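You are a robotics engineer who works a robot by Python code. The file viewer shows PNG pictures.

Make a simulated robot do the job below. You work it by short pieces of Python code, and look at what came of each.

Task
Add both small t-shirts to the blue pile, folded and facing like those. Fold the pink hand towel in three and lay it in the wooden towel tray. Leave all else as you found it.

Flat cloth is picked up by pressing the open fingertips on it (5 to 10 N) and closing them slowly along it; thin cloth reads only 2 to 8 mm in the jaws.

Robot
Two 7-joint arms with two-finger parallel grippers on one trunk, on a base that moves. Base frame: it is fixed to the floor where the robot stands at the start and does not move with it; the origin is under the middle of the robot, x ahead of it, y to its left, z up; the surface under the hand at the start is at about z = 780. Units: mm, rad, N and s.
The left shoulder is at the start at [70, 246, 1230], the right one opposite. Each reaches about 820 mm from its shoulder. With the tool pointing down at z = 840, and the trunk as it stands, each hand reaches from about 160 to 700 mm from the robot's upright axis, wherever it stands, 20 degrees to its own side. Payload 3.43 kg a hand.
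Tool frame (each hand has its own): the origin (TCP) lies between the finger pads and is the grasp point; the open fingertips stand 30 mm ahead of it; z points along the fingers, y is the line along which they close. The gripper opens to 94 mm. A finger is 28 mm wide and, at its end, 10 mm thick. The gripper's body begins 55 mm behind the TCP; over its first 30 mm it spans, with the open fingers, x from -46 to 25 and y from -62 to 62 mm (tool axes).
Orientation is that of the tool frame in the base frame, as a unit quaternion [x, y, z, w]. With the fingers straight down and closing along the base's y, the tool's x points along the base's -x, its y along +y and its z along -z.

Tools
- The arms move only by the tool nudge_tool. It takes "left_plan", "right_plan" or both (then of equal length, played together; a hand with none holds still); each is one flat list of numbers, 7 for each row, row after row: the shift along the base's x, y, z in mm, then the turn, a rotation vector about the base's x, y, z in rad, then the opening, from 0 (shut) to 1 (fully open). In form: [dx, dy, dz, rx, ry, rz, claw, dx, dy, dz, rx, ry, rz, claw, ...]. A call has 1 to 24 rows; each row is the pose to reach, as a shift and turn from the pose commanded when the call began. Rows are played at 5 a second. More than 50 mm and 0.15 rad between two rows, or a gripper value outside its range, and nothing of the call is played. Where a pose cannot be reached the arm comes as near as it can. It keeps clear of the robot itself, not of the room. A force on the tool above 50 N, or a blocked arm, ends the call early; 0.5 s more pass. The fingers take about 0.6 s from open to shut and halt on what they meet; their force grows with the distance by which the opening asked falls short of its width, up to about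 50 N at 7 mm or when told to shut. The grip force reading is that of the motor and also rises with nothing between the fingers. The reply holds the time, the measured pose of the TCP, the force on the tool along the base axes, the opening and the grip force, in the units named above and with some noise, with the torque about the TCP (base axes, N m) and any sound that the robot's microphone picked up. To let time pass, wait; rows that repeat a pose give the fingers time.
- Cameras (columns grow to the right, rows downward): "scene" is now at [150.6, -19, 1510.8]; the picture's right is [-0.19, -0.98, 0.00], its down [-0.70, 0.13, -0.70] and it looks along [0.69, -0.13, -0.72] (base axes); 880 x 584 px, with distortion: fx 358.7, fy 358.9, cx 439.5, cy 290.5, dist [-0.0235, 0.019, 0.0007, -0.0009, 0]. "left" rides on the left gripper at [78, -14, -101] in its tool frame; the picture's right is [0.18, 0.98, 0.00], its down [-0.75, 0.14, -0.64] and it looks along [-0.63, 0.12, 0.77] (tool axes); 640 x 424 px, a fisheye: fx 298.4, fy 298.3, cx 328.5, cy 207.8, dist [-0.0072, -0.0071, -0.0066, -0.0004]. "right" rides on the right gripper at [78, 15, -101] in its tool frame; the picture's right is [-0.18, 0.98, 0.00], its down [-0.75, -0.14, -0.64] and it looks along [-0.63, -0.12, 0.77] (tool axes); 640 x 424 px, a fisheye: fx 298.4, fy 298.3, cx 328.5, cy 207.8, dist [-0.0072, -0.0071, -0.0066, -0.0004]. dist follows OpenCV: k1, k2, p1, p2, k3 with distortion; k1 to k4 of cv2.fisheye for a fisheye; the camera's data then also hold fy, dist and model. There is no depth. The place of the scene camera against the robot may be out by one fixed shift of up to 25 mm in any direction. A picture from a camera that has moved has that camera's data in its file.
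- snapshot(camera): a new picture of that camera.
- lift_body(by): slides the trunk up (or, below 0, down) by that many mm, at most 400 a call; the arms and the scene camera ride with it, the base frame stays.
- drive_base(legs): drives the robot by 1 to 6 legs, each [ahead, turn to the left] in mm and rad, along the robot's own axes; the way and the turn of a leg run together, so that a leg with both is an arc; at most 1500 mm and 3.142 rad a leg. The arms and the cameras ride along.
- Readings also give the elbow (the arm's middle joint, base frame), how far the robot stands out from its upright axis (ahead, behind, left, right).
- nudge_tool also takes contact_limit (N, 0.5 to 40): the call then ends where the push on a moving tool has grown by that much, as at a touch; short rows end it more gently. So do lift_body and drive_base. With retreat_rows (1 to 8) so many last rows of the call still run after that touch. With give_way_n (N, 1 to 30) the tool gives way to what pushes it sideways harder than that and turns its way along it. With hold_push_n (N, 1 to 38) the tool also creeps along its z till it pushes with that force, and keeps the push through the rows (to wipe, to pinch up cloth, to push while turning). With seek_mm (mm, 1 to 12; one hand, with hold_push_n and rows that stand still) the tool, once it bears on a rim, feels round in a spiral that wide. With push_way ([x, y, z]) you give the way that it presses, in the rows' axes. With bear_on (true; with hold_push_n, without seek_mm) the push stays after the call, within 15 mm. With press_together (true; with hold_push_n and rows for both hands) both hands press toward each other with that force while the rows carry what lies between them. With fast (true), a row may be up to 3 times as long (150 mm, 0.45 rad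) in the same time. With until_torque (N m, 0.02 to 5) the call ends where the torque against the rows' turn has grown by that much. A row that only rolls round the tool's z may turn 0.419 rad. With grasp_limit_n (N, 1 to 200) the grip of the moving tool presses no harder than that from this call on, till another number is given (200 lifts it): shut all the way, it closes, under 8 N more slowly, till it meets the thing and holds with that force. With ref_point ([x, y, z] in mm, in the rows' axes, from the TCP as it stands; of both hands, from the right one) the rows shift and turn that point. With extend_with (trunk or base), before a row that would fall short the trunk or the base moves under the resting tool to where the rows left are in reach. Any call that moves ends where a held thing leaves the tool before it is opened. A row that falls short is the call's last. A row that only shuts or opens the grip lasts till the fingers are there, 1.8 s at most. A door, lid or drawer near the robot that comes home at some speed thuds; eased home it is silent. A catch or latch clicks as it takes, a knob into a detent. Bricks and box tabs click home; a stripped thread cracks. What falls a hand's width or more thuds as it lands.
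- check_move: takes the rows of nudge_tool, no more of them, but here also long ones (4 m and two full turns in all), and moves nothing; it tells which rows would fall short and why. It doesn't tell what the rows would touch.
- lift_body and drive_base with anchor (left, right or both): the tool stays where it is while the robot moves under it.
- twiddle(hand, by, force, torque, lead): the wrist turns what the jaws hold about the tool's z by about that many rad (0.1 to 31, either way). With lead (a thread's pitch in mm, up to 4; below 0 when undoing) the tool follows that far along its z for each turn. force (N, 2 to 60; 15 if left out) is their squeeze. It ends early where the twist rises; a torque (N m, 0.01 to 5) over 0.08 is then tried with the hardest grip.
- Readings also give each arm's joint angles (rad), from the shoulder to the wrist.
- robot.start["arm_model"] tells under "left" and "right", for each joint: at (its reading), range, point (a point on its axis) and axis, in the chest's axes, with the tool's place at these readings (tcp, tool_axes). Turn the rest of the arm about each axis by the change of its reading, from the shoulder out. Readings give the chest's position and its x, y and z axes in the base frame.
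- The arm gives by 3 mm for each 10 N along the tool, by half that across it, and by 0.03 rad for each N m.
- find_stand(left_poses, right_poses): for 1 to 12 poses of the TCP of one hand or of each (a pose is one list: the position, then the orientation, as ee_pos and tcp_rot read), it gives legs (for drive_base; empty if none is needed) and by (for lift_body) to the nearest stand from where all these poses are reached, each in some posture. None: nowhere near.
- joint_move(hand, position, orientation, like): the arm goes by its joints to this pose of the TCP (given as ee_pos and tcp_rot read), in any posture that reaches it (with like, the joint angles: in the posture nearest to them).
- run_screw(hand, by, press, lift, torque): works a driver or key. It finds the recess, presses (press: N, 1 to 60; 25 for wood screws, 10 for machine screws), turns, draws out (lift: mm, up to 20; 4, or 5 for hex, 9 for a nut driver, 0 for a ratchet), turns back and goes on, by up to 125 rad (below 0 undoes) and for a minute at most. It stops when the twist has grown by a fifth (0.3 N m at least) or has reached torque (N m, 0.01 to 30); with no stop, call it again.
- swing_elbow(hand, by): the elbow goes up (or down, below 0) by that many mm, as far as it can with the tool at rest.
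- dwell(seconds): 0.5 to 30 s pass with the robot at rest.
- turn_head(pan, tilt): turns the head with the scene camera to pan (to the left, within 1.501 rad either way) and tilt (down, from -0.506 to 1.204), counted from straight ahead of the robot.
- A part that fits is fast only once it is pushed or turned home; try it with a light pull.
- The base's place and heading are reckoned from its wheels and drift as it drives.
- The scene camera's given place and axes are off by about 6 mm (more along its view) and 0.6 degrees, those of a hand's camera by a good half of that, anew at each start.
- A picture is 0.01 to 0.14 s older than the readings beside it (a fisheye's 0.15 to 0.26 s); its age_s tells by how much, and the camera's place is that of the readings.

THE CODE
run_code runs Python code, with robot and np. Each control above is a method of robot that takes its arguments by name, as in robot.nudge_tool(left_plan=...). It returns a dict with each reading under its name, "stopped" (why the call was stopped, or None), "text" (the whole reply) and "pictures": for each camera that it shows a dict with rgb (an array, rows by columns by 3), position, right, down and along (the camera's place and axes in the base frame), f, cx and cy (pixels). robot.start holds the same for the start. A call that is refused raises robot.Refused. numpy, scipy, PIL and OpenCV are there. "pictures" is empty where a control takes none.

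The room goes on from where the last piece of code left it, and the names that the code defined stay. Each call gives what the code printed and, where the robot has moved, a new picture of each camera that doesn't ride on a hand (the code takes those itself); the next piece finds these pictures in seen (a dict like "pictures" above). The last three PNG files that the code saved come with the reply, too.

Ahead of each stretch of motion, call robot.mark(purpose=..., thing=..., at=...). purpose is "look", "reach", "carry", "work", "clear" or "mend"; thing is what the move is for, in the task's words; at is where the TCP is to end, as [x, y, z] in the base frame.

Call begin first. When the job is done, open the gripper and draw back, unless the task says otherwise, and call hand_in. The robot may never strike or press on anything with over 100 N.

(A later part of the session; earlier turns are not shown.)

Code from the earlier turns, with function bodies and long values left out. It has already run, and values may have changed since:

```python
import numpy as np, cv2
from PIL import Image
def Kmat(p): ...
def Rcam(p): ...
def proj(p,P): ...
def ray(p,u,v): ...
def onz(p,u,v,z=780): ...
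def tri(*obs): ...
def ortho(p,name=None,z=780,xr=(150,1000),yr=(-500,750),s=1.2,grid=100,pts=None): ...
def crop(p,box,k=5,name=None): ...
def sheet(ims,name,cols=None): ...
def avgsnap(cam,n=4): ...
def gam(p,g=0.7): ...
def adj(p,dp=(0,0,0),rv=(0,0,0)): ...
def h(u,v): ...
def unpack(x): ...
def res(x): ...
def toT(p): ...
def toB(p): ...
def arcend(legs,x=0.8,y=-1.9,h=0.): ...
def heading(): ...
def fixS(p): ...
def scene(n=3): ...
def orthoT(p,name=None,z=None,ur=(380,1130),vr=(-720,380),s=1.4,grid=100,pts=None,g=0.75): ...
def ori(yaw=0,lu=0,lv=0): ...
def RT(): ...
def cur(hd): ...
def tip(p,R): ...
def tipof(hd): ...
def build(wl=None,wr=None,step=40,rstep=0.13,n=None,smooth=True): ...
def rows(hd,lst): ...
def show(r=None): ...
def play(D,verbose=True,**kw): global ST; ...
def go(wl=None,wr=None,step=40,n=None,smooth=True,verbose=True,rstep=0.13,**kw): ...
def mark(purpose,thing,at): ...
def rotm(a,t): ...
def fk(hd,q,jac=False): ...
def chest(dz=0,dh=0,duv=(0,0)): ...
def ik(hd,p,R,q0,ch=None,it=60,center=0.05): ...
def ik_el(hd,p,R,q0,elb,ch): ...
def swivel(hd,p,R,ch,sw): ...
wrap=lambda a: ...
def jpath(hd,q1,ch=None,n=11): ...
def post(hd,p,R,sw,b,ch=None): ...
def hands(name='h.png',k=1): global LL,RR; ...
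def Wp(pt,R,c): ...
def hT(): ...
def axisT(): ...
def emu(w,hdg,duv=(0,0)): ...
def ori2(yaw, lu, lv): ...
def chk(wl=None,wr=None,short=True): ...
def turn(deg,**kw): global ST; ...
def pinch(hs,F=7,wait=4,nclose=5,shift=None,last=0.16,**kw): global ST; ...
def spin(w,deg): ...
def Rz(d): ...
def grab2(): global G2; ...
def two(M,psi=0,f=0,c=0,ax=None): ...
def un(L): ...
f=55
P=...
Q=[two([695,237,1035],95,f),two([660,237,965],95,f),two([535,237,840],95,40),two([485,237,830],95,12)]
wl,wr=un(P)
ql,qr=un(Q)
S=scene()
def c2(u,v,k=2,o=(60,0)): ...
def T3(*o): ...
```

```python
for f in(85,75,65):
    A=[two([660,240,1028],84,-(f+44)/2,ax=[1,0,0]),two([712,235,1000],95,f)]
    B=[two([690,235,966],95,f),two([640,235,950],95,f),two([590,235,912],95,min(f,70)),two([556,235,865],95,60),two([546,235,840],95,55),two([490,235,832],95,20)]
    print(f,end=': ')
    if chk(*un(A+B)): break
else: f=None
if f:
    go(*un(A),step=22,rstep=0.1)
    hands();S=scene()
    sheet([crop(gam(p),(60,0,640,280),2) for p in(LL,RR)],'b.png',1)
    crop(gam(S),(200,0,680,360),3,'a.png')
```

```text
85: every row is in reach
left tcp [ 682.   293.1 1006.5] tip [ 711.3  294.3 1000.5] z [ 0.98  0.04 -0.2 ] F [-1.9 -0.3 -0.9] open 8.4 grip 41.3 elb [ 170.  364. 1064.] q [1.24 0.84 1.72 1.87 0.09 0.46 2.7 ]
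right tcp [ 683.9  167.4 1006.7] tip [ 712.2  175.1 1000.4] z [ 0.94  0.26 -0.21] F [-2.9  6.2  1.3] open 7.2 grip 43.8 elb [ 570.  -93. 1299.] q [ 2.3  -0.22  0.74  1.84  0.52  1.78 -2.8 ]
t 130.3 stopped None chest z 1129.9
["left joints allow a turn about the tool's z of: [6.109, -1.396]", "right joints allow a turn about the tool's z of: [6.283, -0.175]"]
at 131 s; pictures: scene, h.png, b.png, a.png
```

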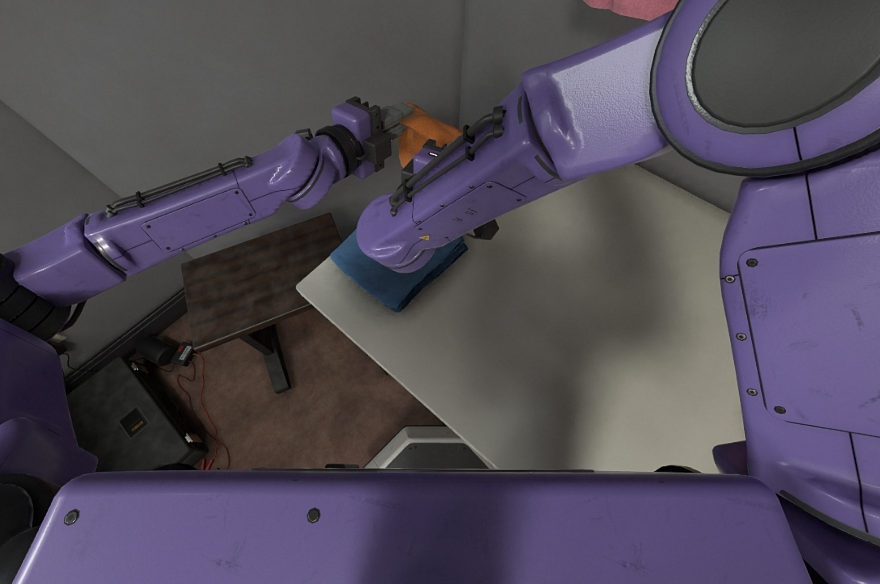

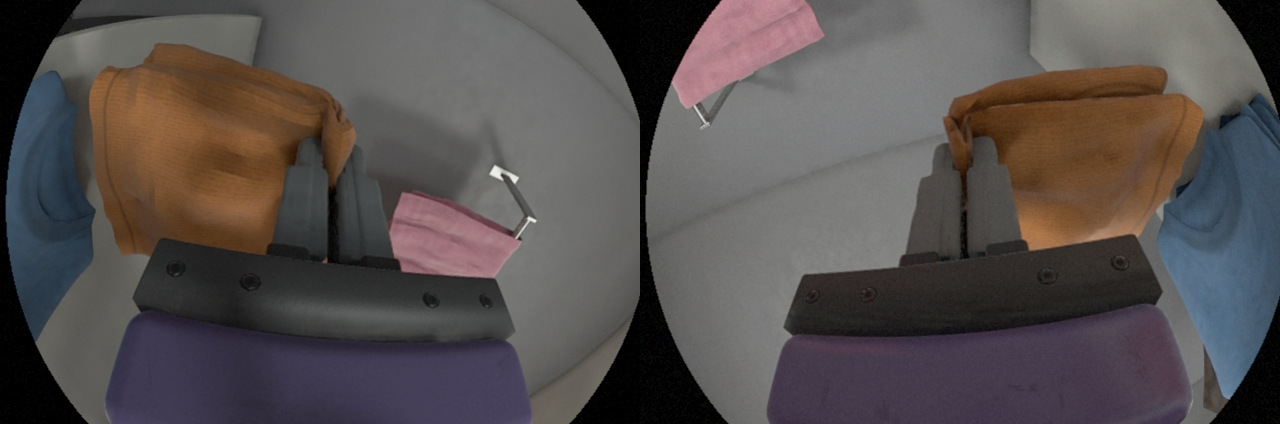

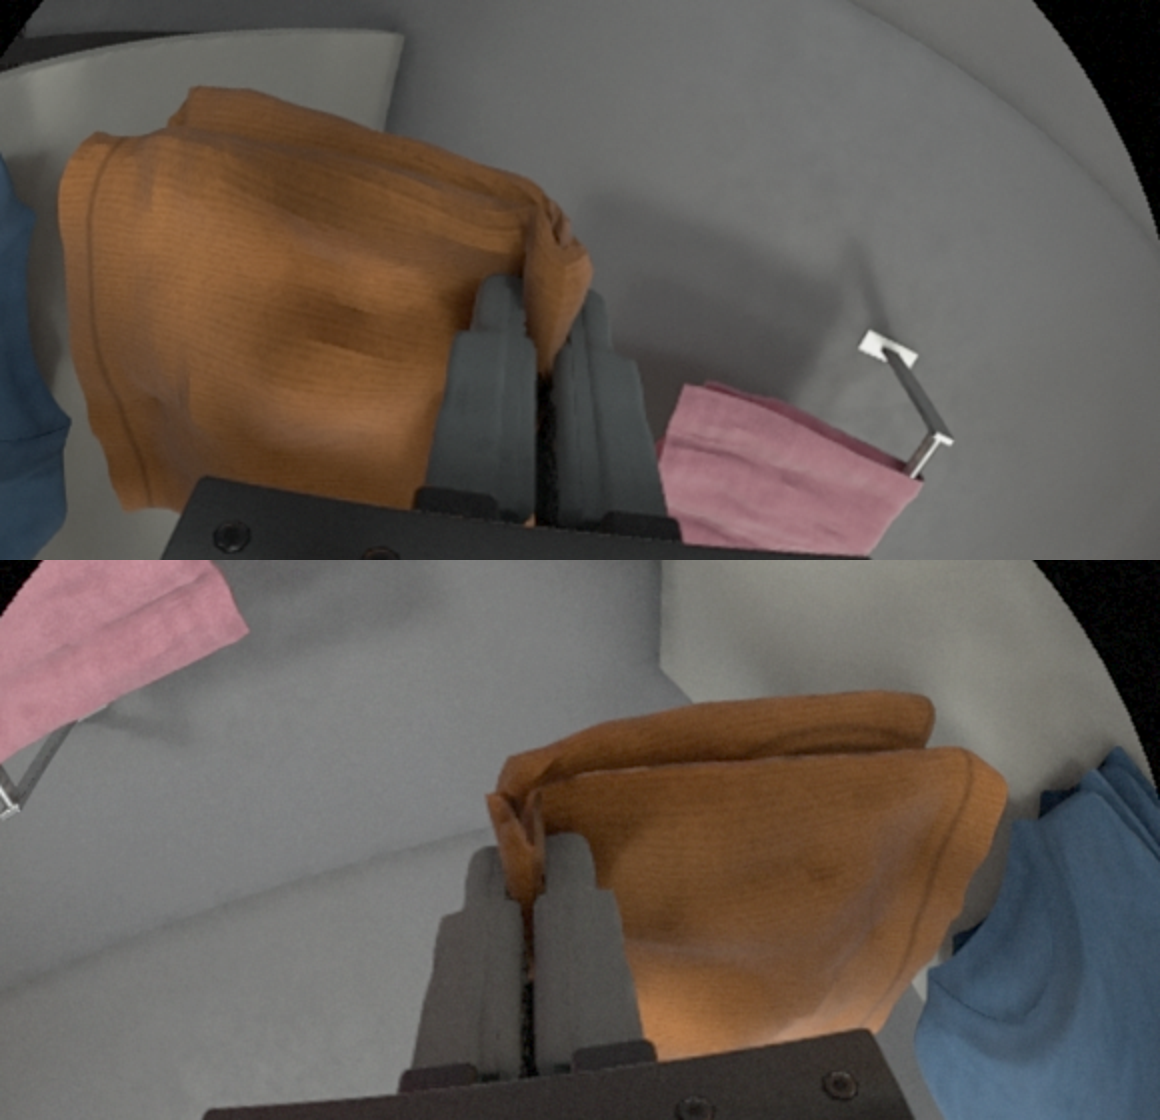

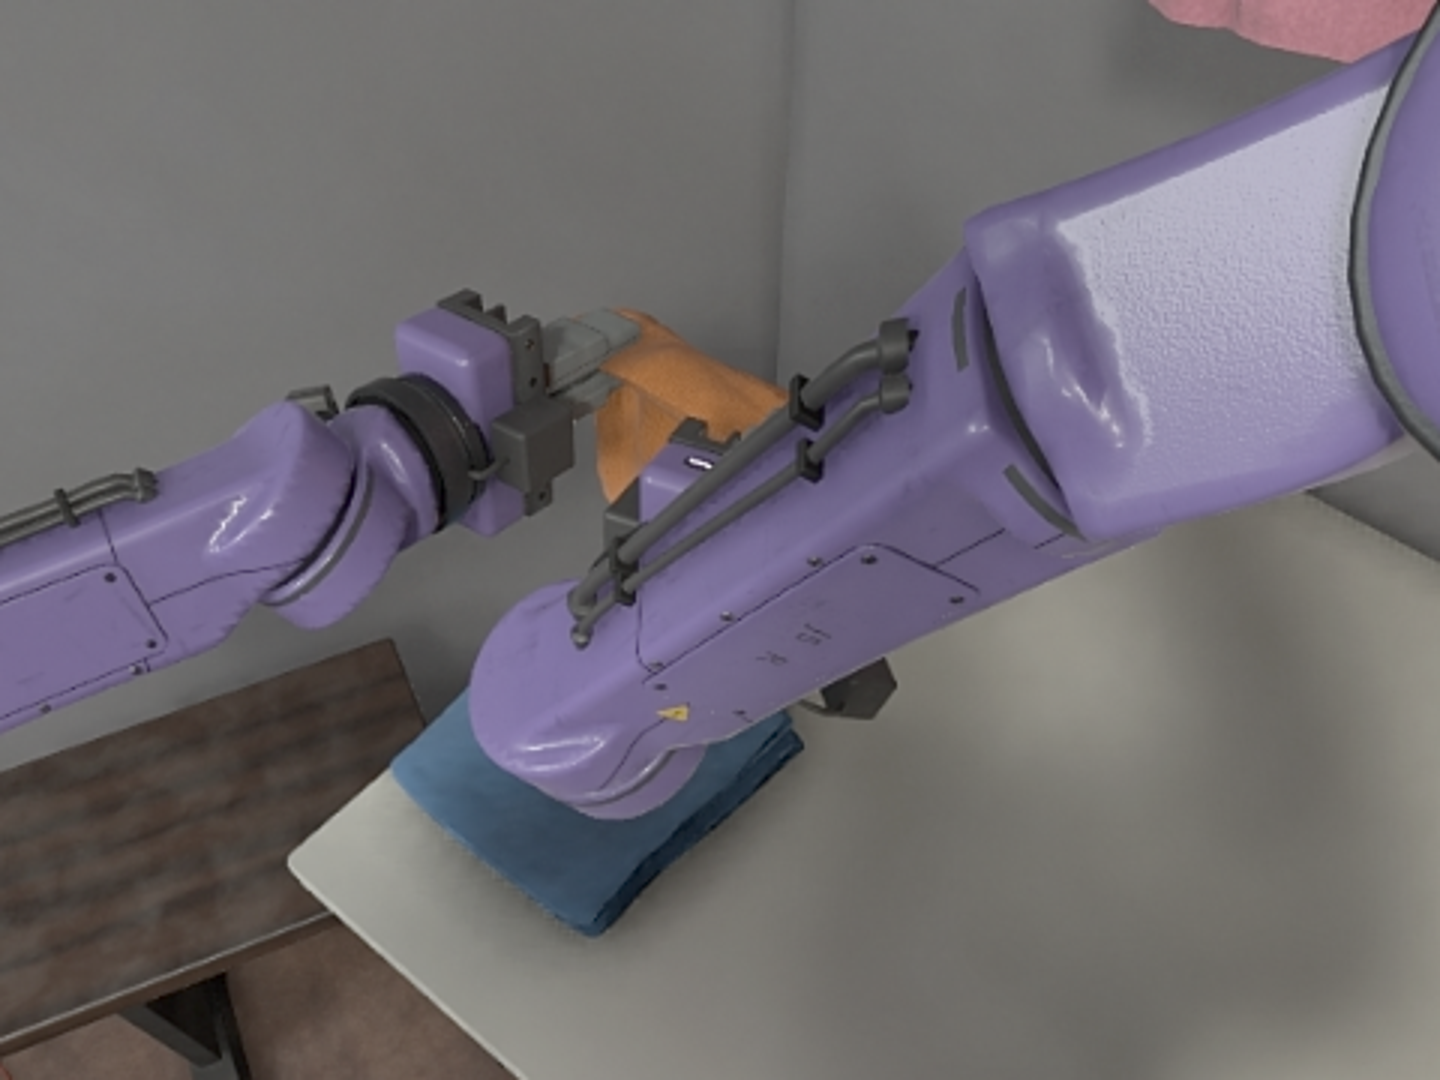

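```python
print('hem R',T3((LL,*c2(122,507)),(RR,*c2(1004,222))))
# rays for the other corners, cut with planes of known v
def onv(p,u,v,vv):
    o=toT(np.asarray(p['position'],float));r=toT(ray(p,u,v));return (o+r*(vv-o[1])/r[1]).round()
def onu(p,u,v,uu):
    o=toT(np.asarray(p['position'],float));r=toT(ray(p,u,v));return (o+r*(uu-o[0])/r[0]).round()
print('hem L',onv(LL,*c2(66,165),310),onv(RR,*c2(880,470),290))
print('shoulder L',onv(LL,*c2(192,90),322),'shoulder R',onv(RR,*c2(930,140),146))
print('blue collar L',T3((LL,*c2(33,212)),(RR,*c2(920,462))),'R',T3((LL,*c2(68,418)),(RR,*c2(1015,262))))
```

```text
hem R (array([697., 159., 846.]), [3.1, 4.5])
hem L [699. 310. 840.] [688. 290. 857.]
shoulder L [770. 322. 836.] shoulder R [729. 146. 864.]
blue collar L (array([688., 296., 830.]), [2.4, 1.7]) R (array([706., 189., 810.]), [2.5, 2.9])
at 131 s; pictures: none, as the robot has not moved
```

```python
B=[two([710,235,969],95,85),two([675,235,960],95,85),two([632,235,946],95,83),two([590,235,914],95,75),two([560,235,870],95,65),two([548,235,842],95,58)]
mark('carry','orange t-shirt',[525,294,860])
if chk(*un(B)): go(*un(B),step=[14,14,18,18,16,12],rstep=0.1)
hands();S=scene()
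sheet([crop(gam(p),(60,0,640,280),2) for p in(LL,RR)],'b.png',1)
sheet([orthoT(p,ur=(400,800),vr=(60,400),s=1.7,grid=20,z=825) for p in(S,LL,RR)],'a.png',3)
```

```text
every row is in reach
left tcp [524.3 293.6 861.6] tip [547.9 294.7 843.1] z [ 0.79  0.03 -0.62] F [-0.2 -0.4  0.9] open 8.4 grip 41.2 elb [  61.  358. 1074.] q [1.12 1.22 1.57 2.16 0.45 0.59 2.22]
right tcp [525.1 167.4 860. ] tip [547.9 174.8 841.9] z [ 0.76  0.25 -0.6 ] F [-0.9  4.1  2.5] open 7.2 grip 44.9 elb [ 589.  -46. 1179.] q [ 1.81 -0.29  0.98  1.73  0.44  1.94 -2.73]
t 135.3 stopped None chest z 1130.2
["left joints allow a turn about the tool's z of: [6.283, -1.396]", "right joints allow a turn about the tool's z of: [6.283, -0.349]"]
at 135 s; pictures: scene, h.png, b.png, a.png
```

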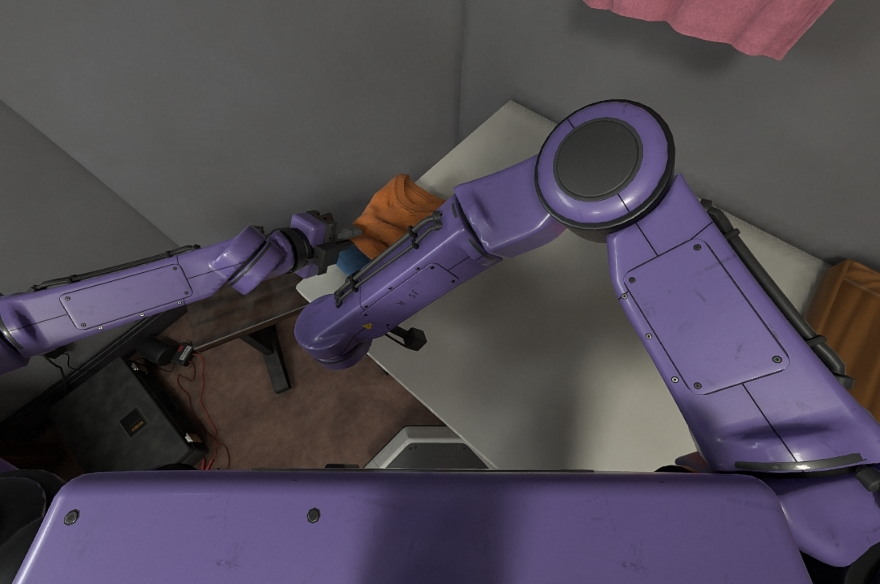

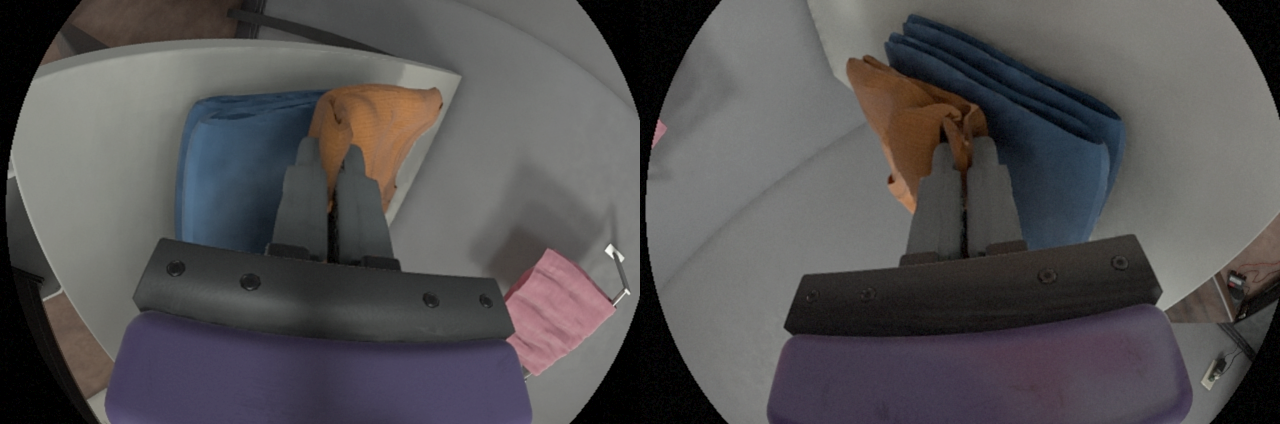

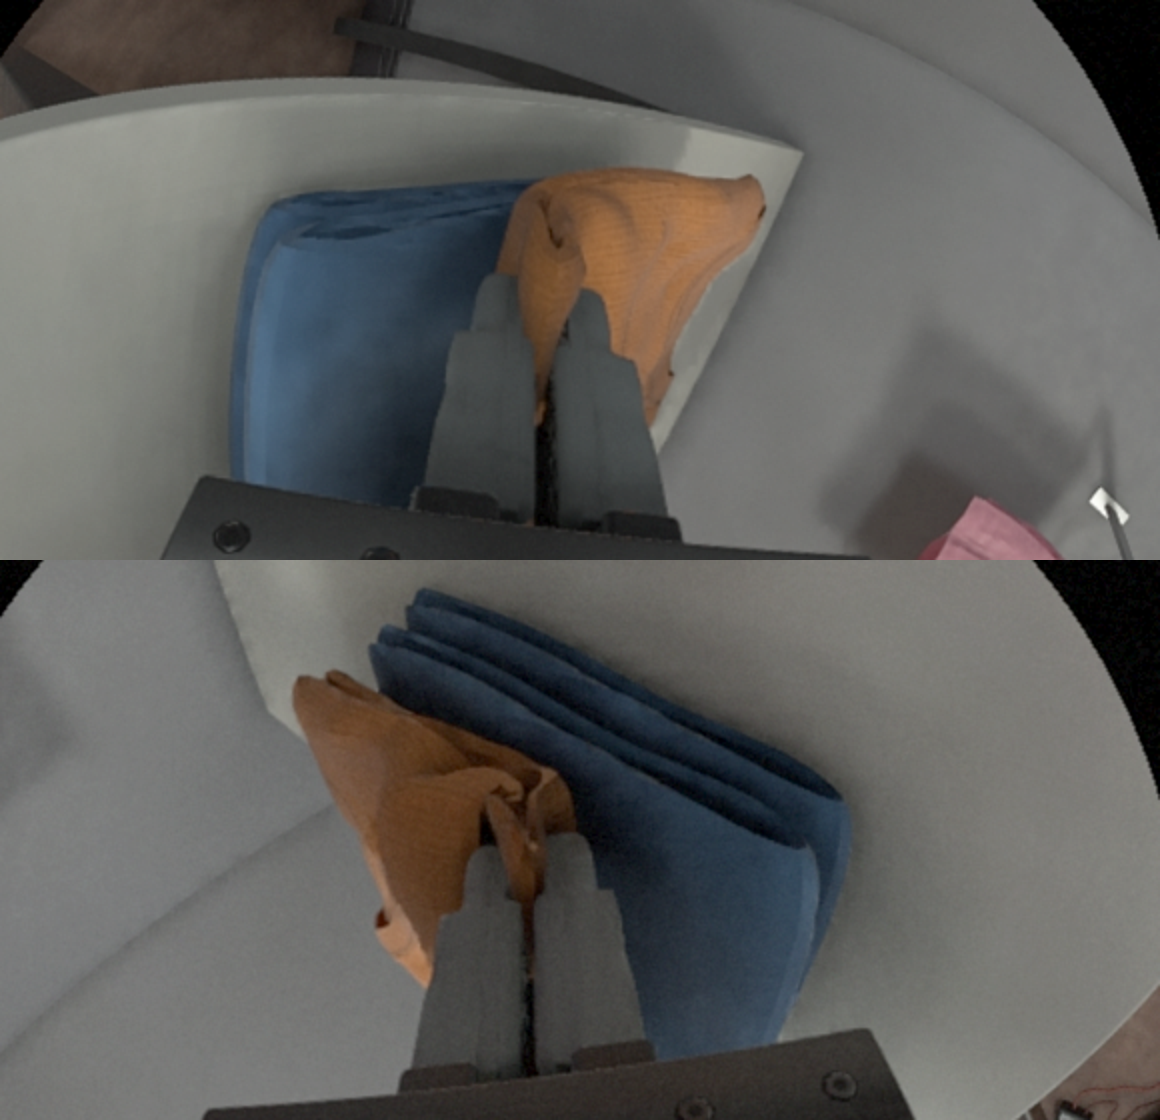

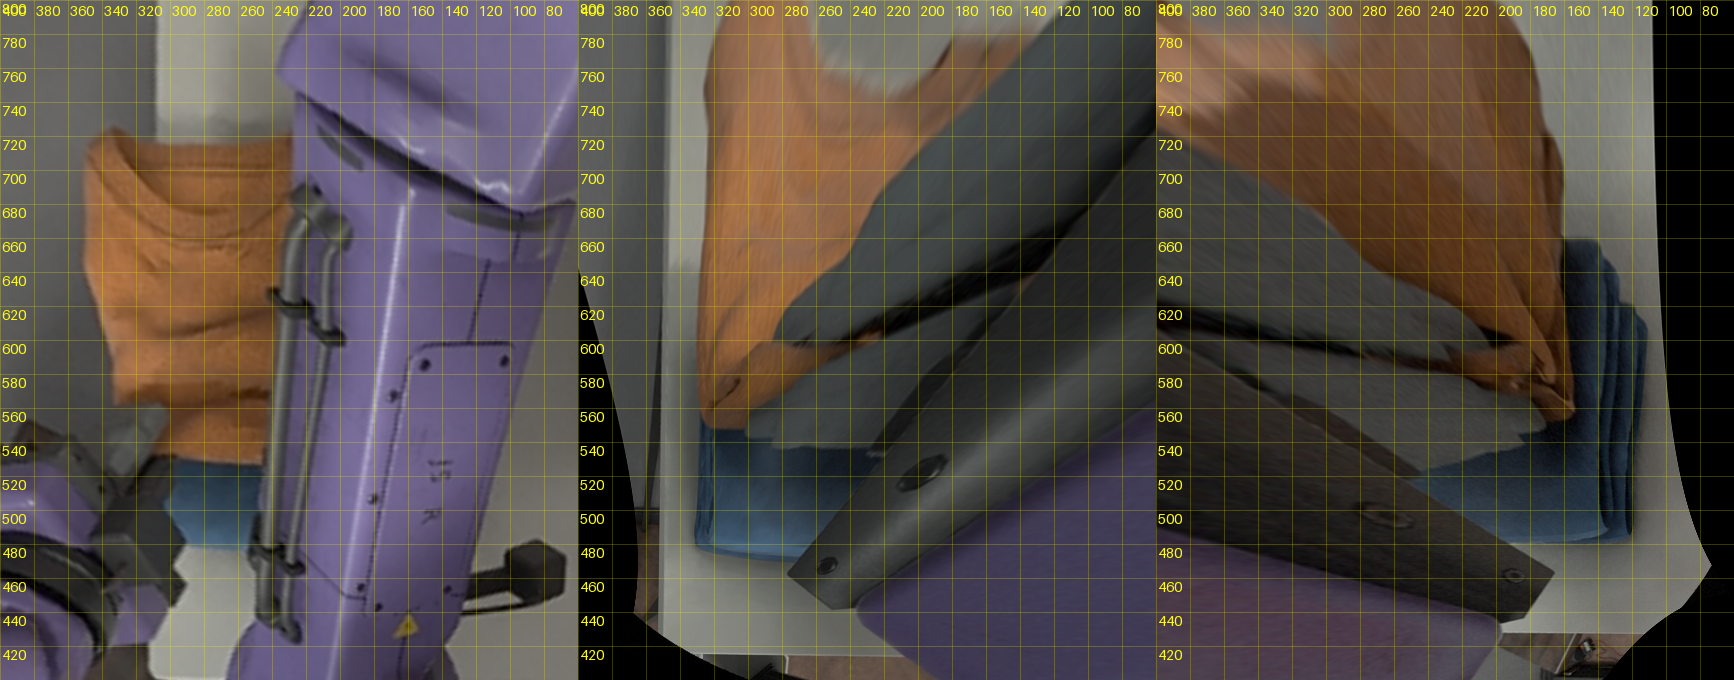

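```python
def sp(p,u,v,z): return tuple(proj(p,toB([u,v,z]))[0])
print('collar L',T3((LL,*c2(762,205)),(S,*sp(S,725,333,825))))
print('shoulder L',T3((LL,*c2(750,178)),(S,*sp(S,716,347,825))))
print('shoulder R',[onv(RR,*c2(298,122),v) for v in(145,155,165)],'hem R',[onv(RR,*c2(332,113),v) for v in(150,160)])
crop(gam(S),(300,140,480,300),6,'a.png')
```

```text
collar L (array([712., 319., 846.]), [0.6, 0.3])
shoulder L (array([704., 332., 840.]), [3.4, 1.7])
shoulder R [array([669., 145., 851.]), array([695., 155., 844.]), array([722., 165., 838.])] hem R [array([673., 150., 836.]), array([699., 160., 828.])]
at 135 s; pictures: a.png
```

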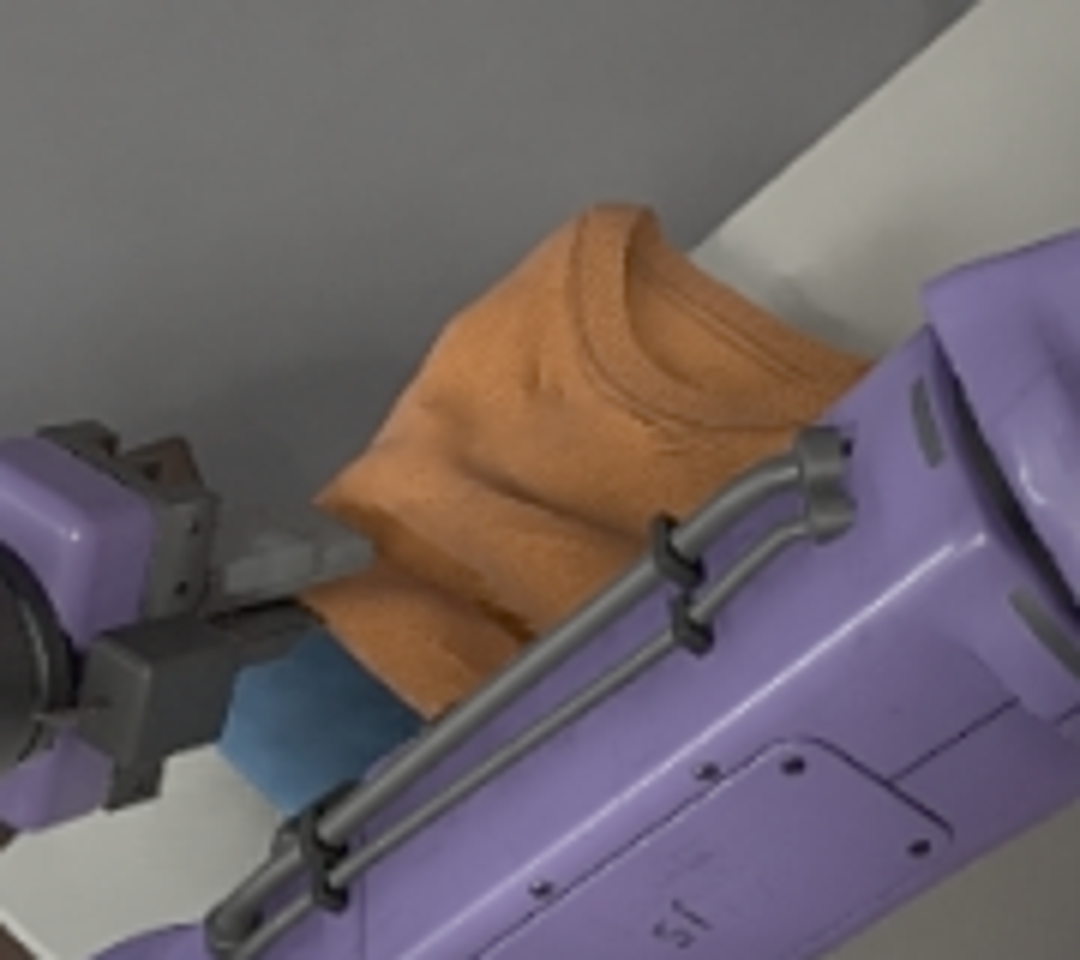

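```python
mark('clear','orange t-shirt',[470,290,900])
B=[two([541,229,841],95,57),two([538,229,842],95,50,.28),two([515,229,842],95,35,.3),two([480,229,841],95,22,.3),two([462,229,870],95,20,.35),two([470,225,930],95,25,.4)]
if chk(*un(B)): go(*un(B),step=[8,10,12,14,20,30],n=[2,3,None,None,None,None],rstep=0.12)
hands();S=scene()
sheet([crop(gam(p),(60,0,640,280),2) for p in(LL,RR)],'b.png',1)
sheet([orthoT(p,ur=(400,800),vr=(60,400),s=1.7,grid=20,z=835) for p in(S,LL,RR)],'a.png',3)
```

```text
every row is in reach
left tcp [461.1 283.9 957.5] tip [470.6 285.2 929.1] z [ 0.32  0.05 -0.95] F [-0.6 -0.2 -0.9] open 38.6 grip 0.1 elb [  78.  368. 1137.] q [1.63 1.19 1.53 2.25 0.99 1.53 1.61]
right tcp [461.6 157.6 957.3] tip [470.2 165.2 929.6] z [ 0.29  0.26 -0.92] F [-0.1  0.8  0.4] open 38.2 grip 0.0 elb [ 663. -105. 1179.] q [ 1.75  0.05  1.46  1.92  0.74  1.84 -2.84]
t 139.1 stopped None chest z 1129.6
["left joints allow a turn about the tool's z of: [4.712, -1.396]", "right joints allow a turn about the tool's z of: [6.283, -0.349]"]
at 139 s; pictures: scene, h.png, b.png, a.png
```

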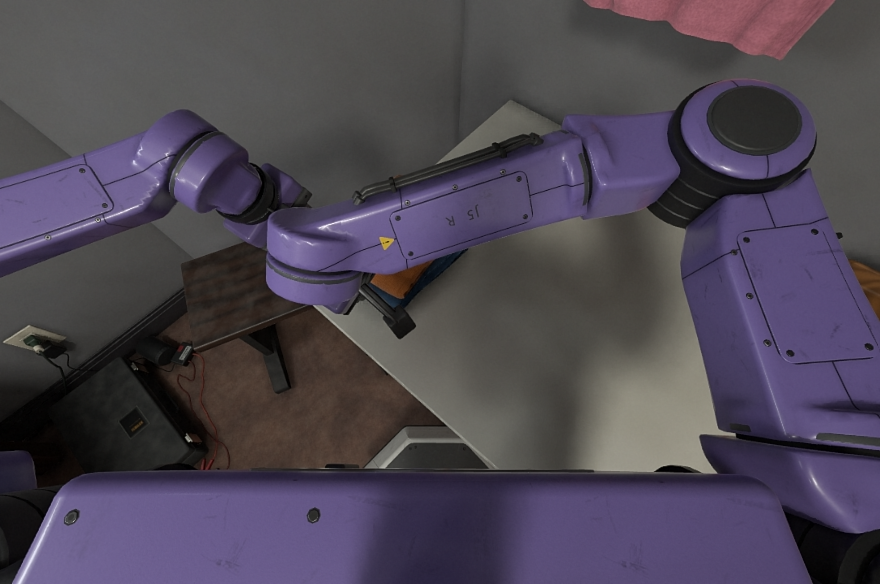

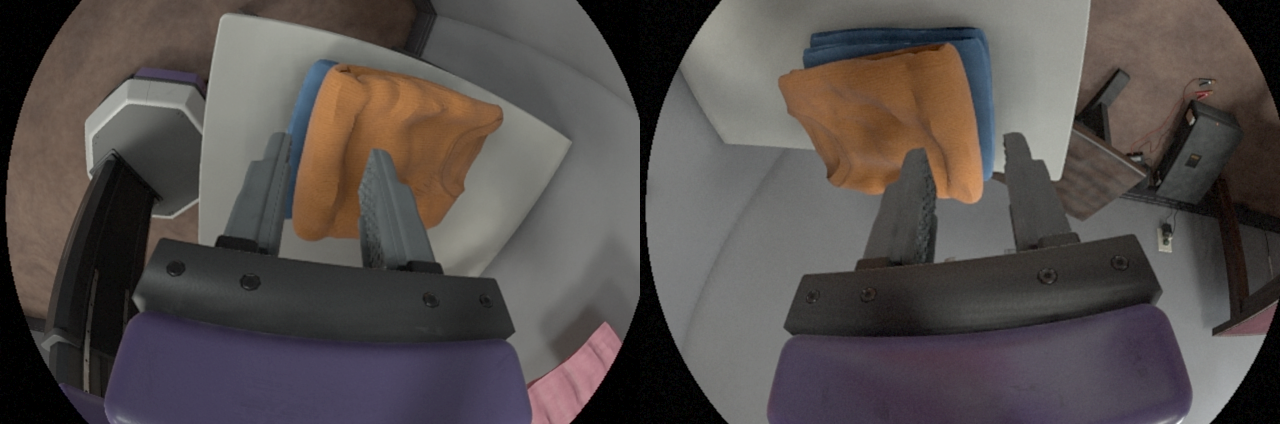

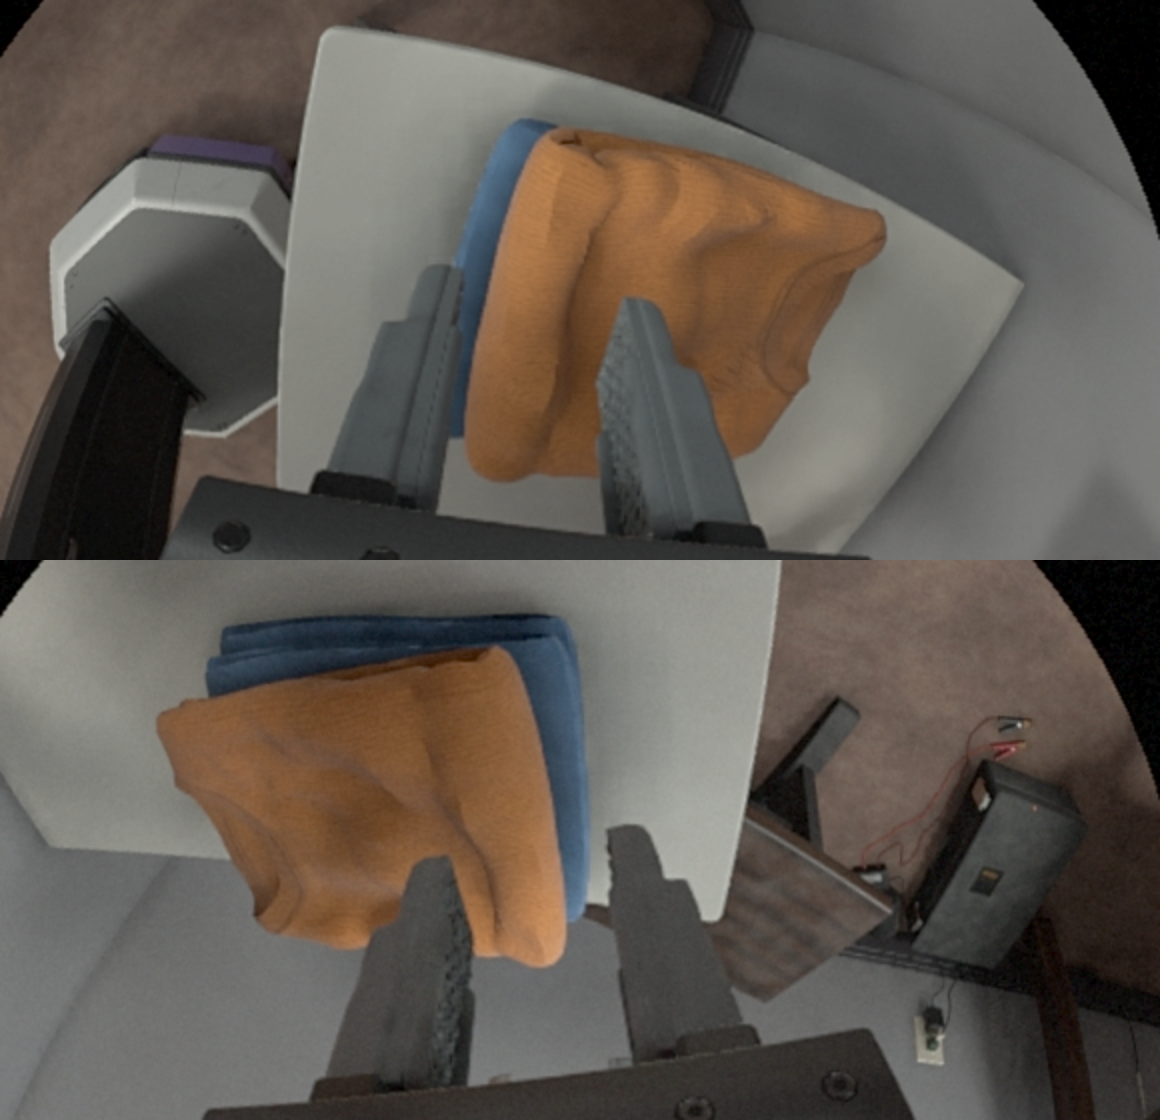

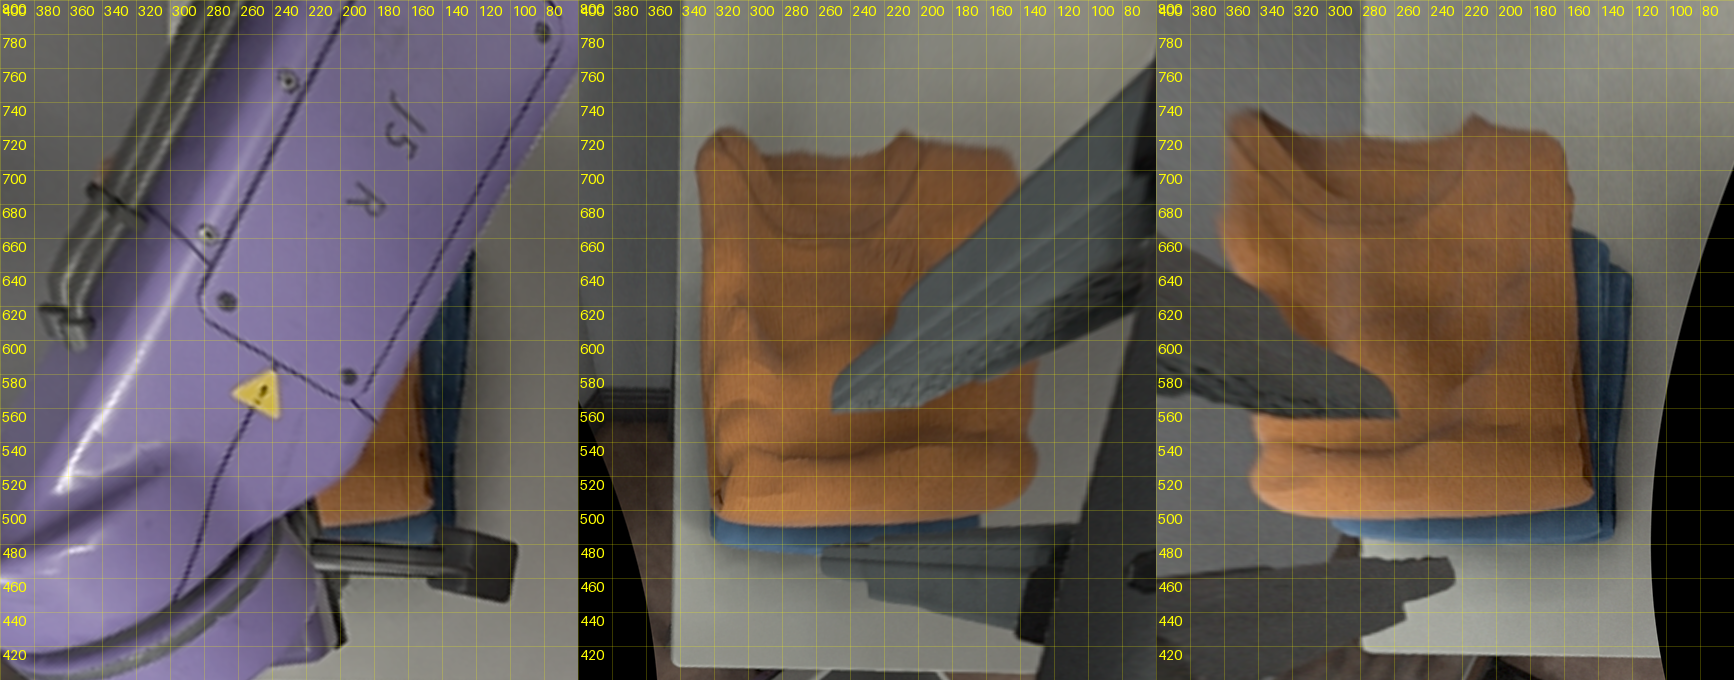

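```python
mark('reach','purple t-shirt',[560,-500,1000])
turn(-51)
show()
wl=[Wp([640,60,1020],ori(200,20),.5)]
wr=[Wp([590,-330,960],ori(-20,10),.5),Wp([560,-500,965],ori(-90,0,0),.5)]
wl=[Wp([680,0,985],ori(200,15),.5)]+wl
if chk(wl,wr): go(wl,wr,step=40,rstep=0.14)
hands();S=scene(6)
crop(gam(RR,0.6),(0,0,640,300),2,'b.png')
sheet([orthoT(S,ur=(430,710),vr=(-680,-390),s=3,grid=20,z=805,g=0.6),orthoT(S,ur=(460,740),vr=(90,380),s=3,grid=20,z=840,g=0.6)],'a.png')
```

```text
heading -11.0 [ 238. -155.    0.] None
left tcp [716.8 -44.3 957.5] tip [723.9 -50.8 929.1] z [ 0.24 -0.22 -0.95] F [-1.   0.7 -0.5] open 38.6 grip 0.0 elb [ 538.  304. 1137.] q [1.63 1.19 1.53 2.25 0.99 1.53 1.61]
right tcp [ 618.6 -125.9  956.9] tip [ 630.  -127.6  929.2] z [ 0.38 -0.06 -0.92] F [0.4 0.5 0.5] open 38.2 grip 0.1 elb [ 545. -447. 1179.] q [ 1.75  0.05  1.46  1.92  0.74  1.84 -2.84]
t 142.0 stopped None chest z 1129.6
left: row 2 (row 2: joint 4 at its end ; short by 35.0 mm and 0.052
at 142 s; pictures: scene, h.png, b.png, a.png
```

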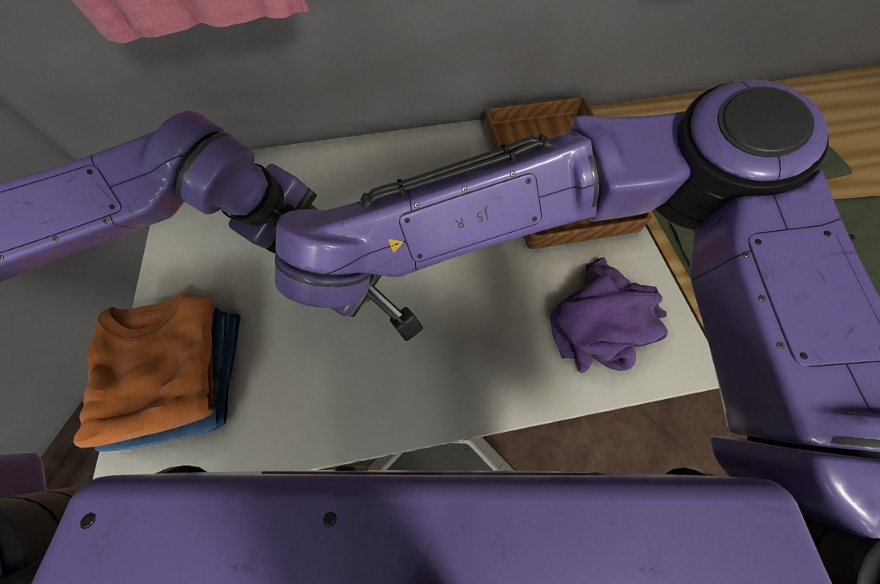

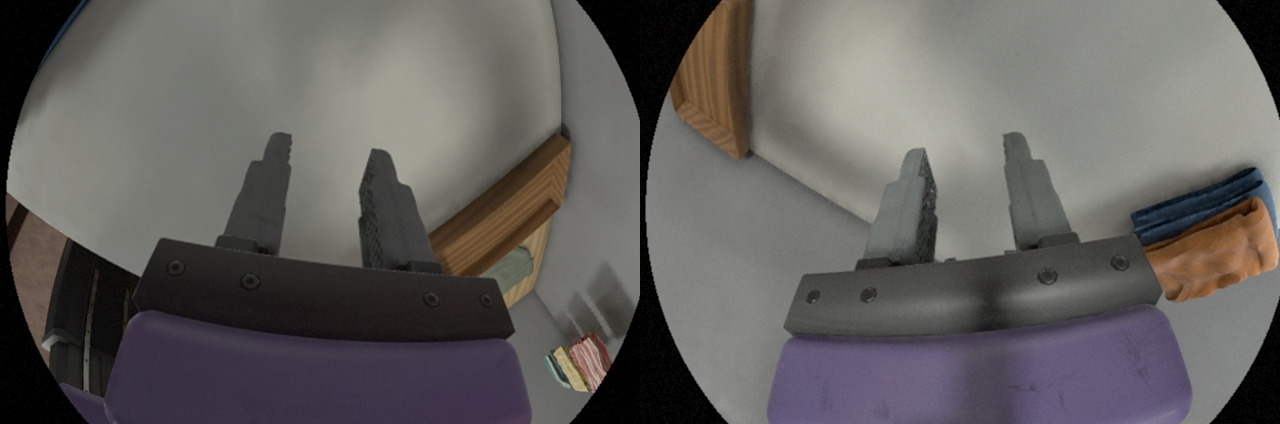

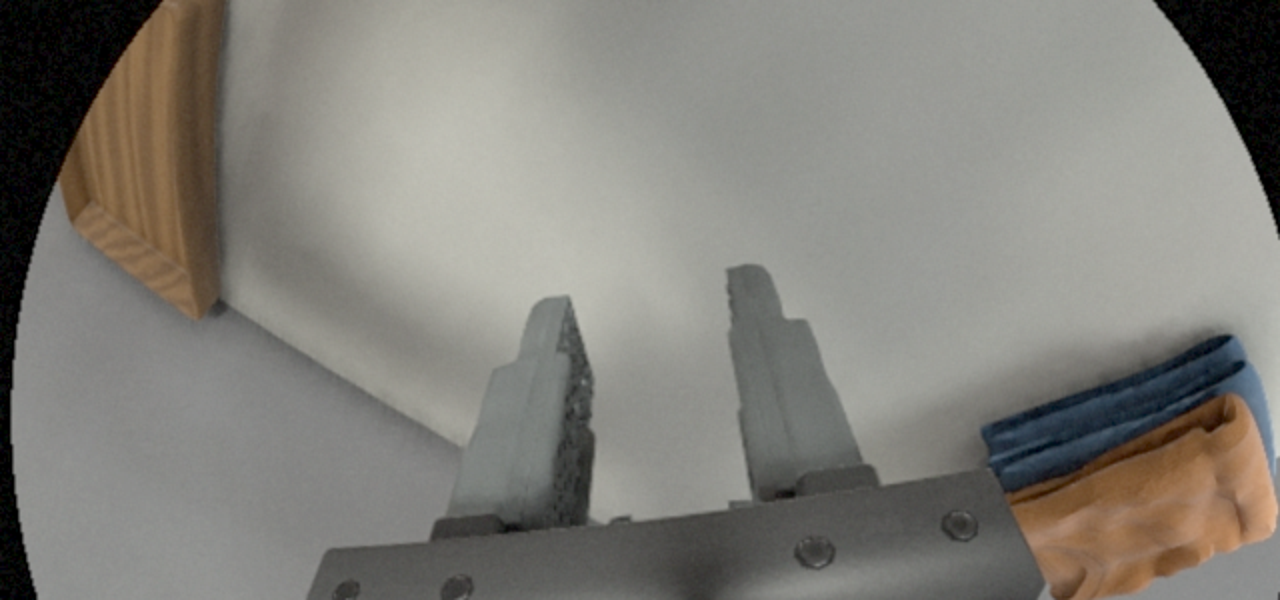

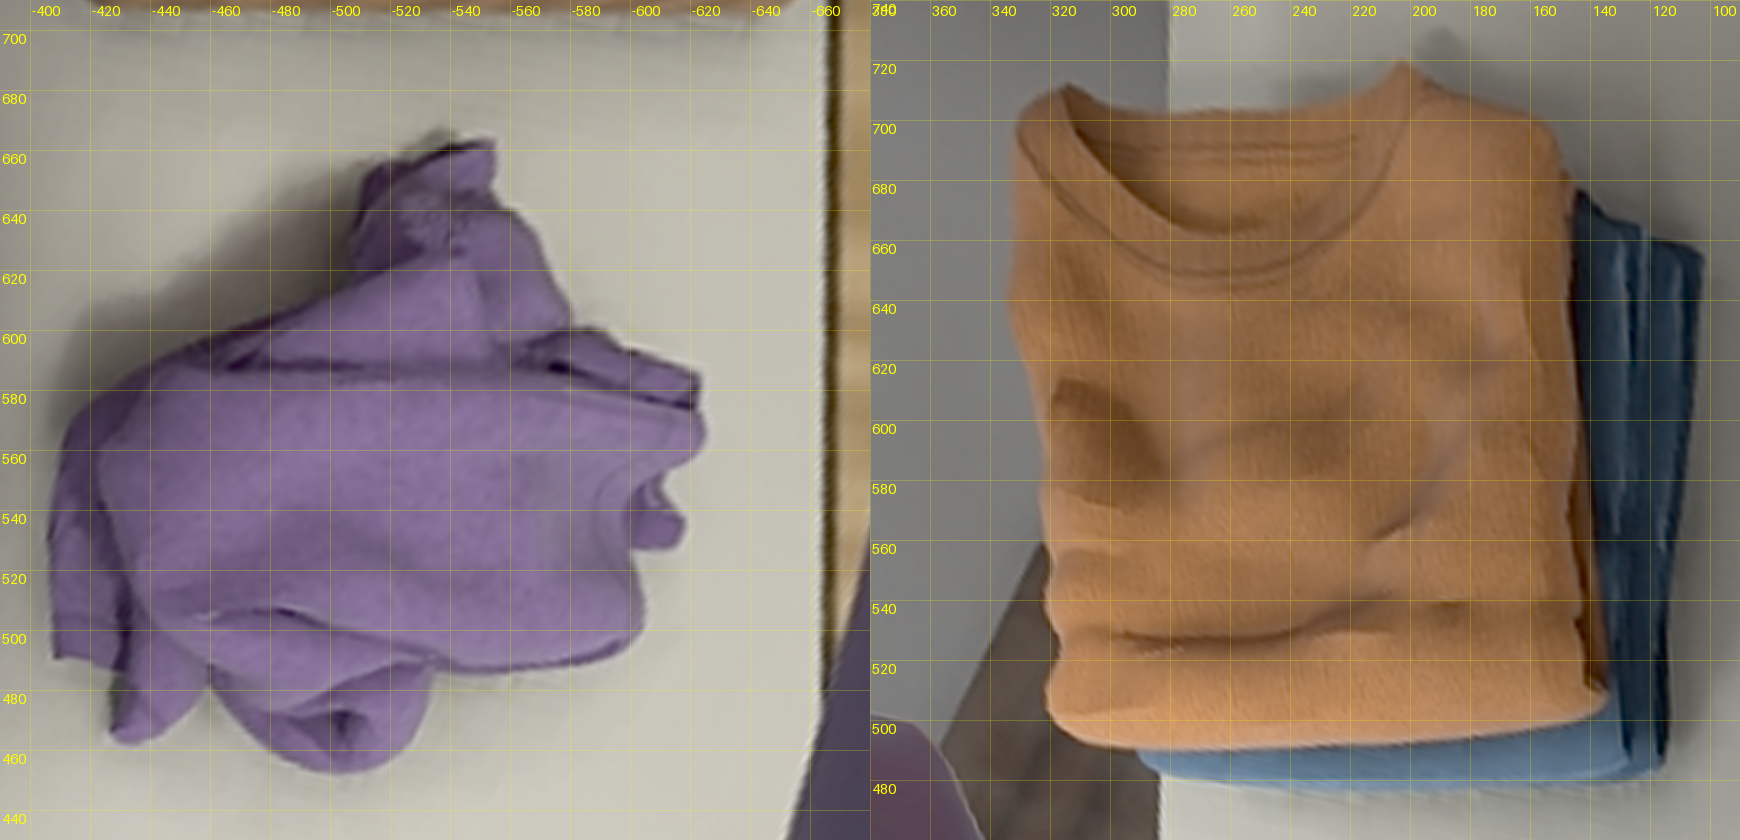

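```python
wr=[Wp([600,-330,950],ori(-20,15),.5),Wp([570,-480,945],ori(-75,5,-5),.5)]
if chk(None,wr): go(None,wr,step=40,rstep=0.14)
RA=avgsnap('right',6)
wr=[Wp([560,-585,915],ori(-90,0,-8),.5)]
if chk(None,wr): go(None,wr,step=40,rstep=0.14)
RB=avgsnap('right',6)
def enh(p,box,k,name=None,lo=1,hi=99.5,g=0.8):
    a=p['rgb'][box[1]:box[3],box[0]:box[2]].astype(np.float32)
    a=cv2.resize(a,None,fx=k,fy=k,interpolation=cv2.INTER_CUBIC);a=a+1.0*(a-cv2.GaussianBlur(a,(0,0),k*2.0))
    l,hh=np.percentile(a,lo),np.percentile(a,hi);a=np.clip((a-l)/(hh-l),0,1)**g
    im=Image.fromarray((a*255).astype(np.uint8))
    if name: im.save(name)
    return im
enh(RA,(100,0,560,290),3,'a.png',hi=85);enh(RB,(100,0,560,290),3,'b.png',hi=85)
```

```text
every row is in reach
left tcp [716.9 -44.6 957.5] tip [724.  -51.1 929.1] z [ 0.24 -0.22 -0.95] F [-0.1  0.9  1.1] open 38.6 grip 0.1 elb [ 538.  304. 1137.] q [1.63 1.19 1.53 2.25 0.99 1.53 1.61]
right tcp [ 567.4 -477.8  975. ] tip [ 570.1 -480.4  945.2] z [ 0.09 -0.09 -0.99] F [0.3 0.6 0. ] open 47.2 grip 0.1 elb [ 310. -693. 1130.] q [ 1.53  1.31  1.73  2.36  0.83  2.06 -1.68]
t 145.9 stopped None chest z 1129.7
["right joints allow a turn about the tool's z of: [5.061, -1.396]"]
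every row is in reach
left tcp [716.7 -44.8 957.6] tip [723.8 -51.3 929.2] z [ 0.24 -0.22 -0.95] F [ 0.4  0.8 -0.3] open 38.6 grip 0.0 elb [ 538.  304. 1137.] q [1.63 1.19 1.53 2.25 0.99 1.53 1.61]
right tcp [ 559.8 -581.   944.2] tip [ 559.8 -585.   914.5] z [ 0.   -0.13 -0.99] F [0.8 0.8 0.4] open 47.2 grip 0.1 elb [ 256. -698. 1129.] q [ 1.51  1.5   1.64  2.22  0.78  2.02 -1.73]
t 147.0 stopped None chest z 1129.7
["right joints allow a turn about the tool's z of: [4.712, -1.222]"]
at 147 s; pictures: scene, a.png, b.png
```

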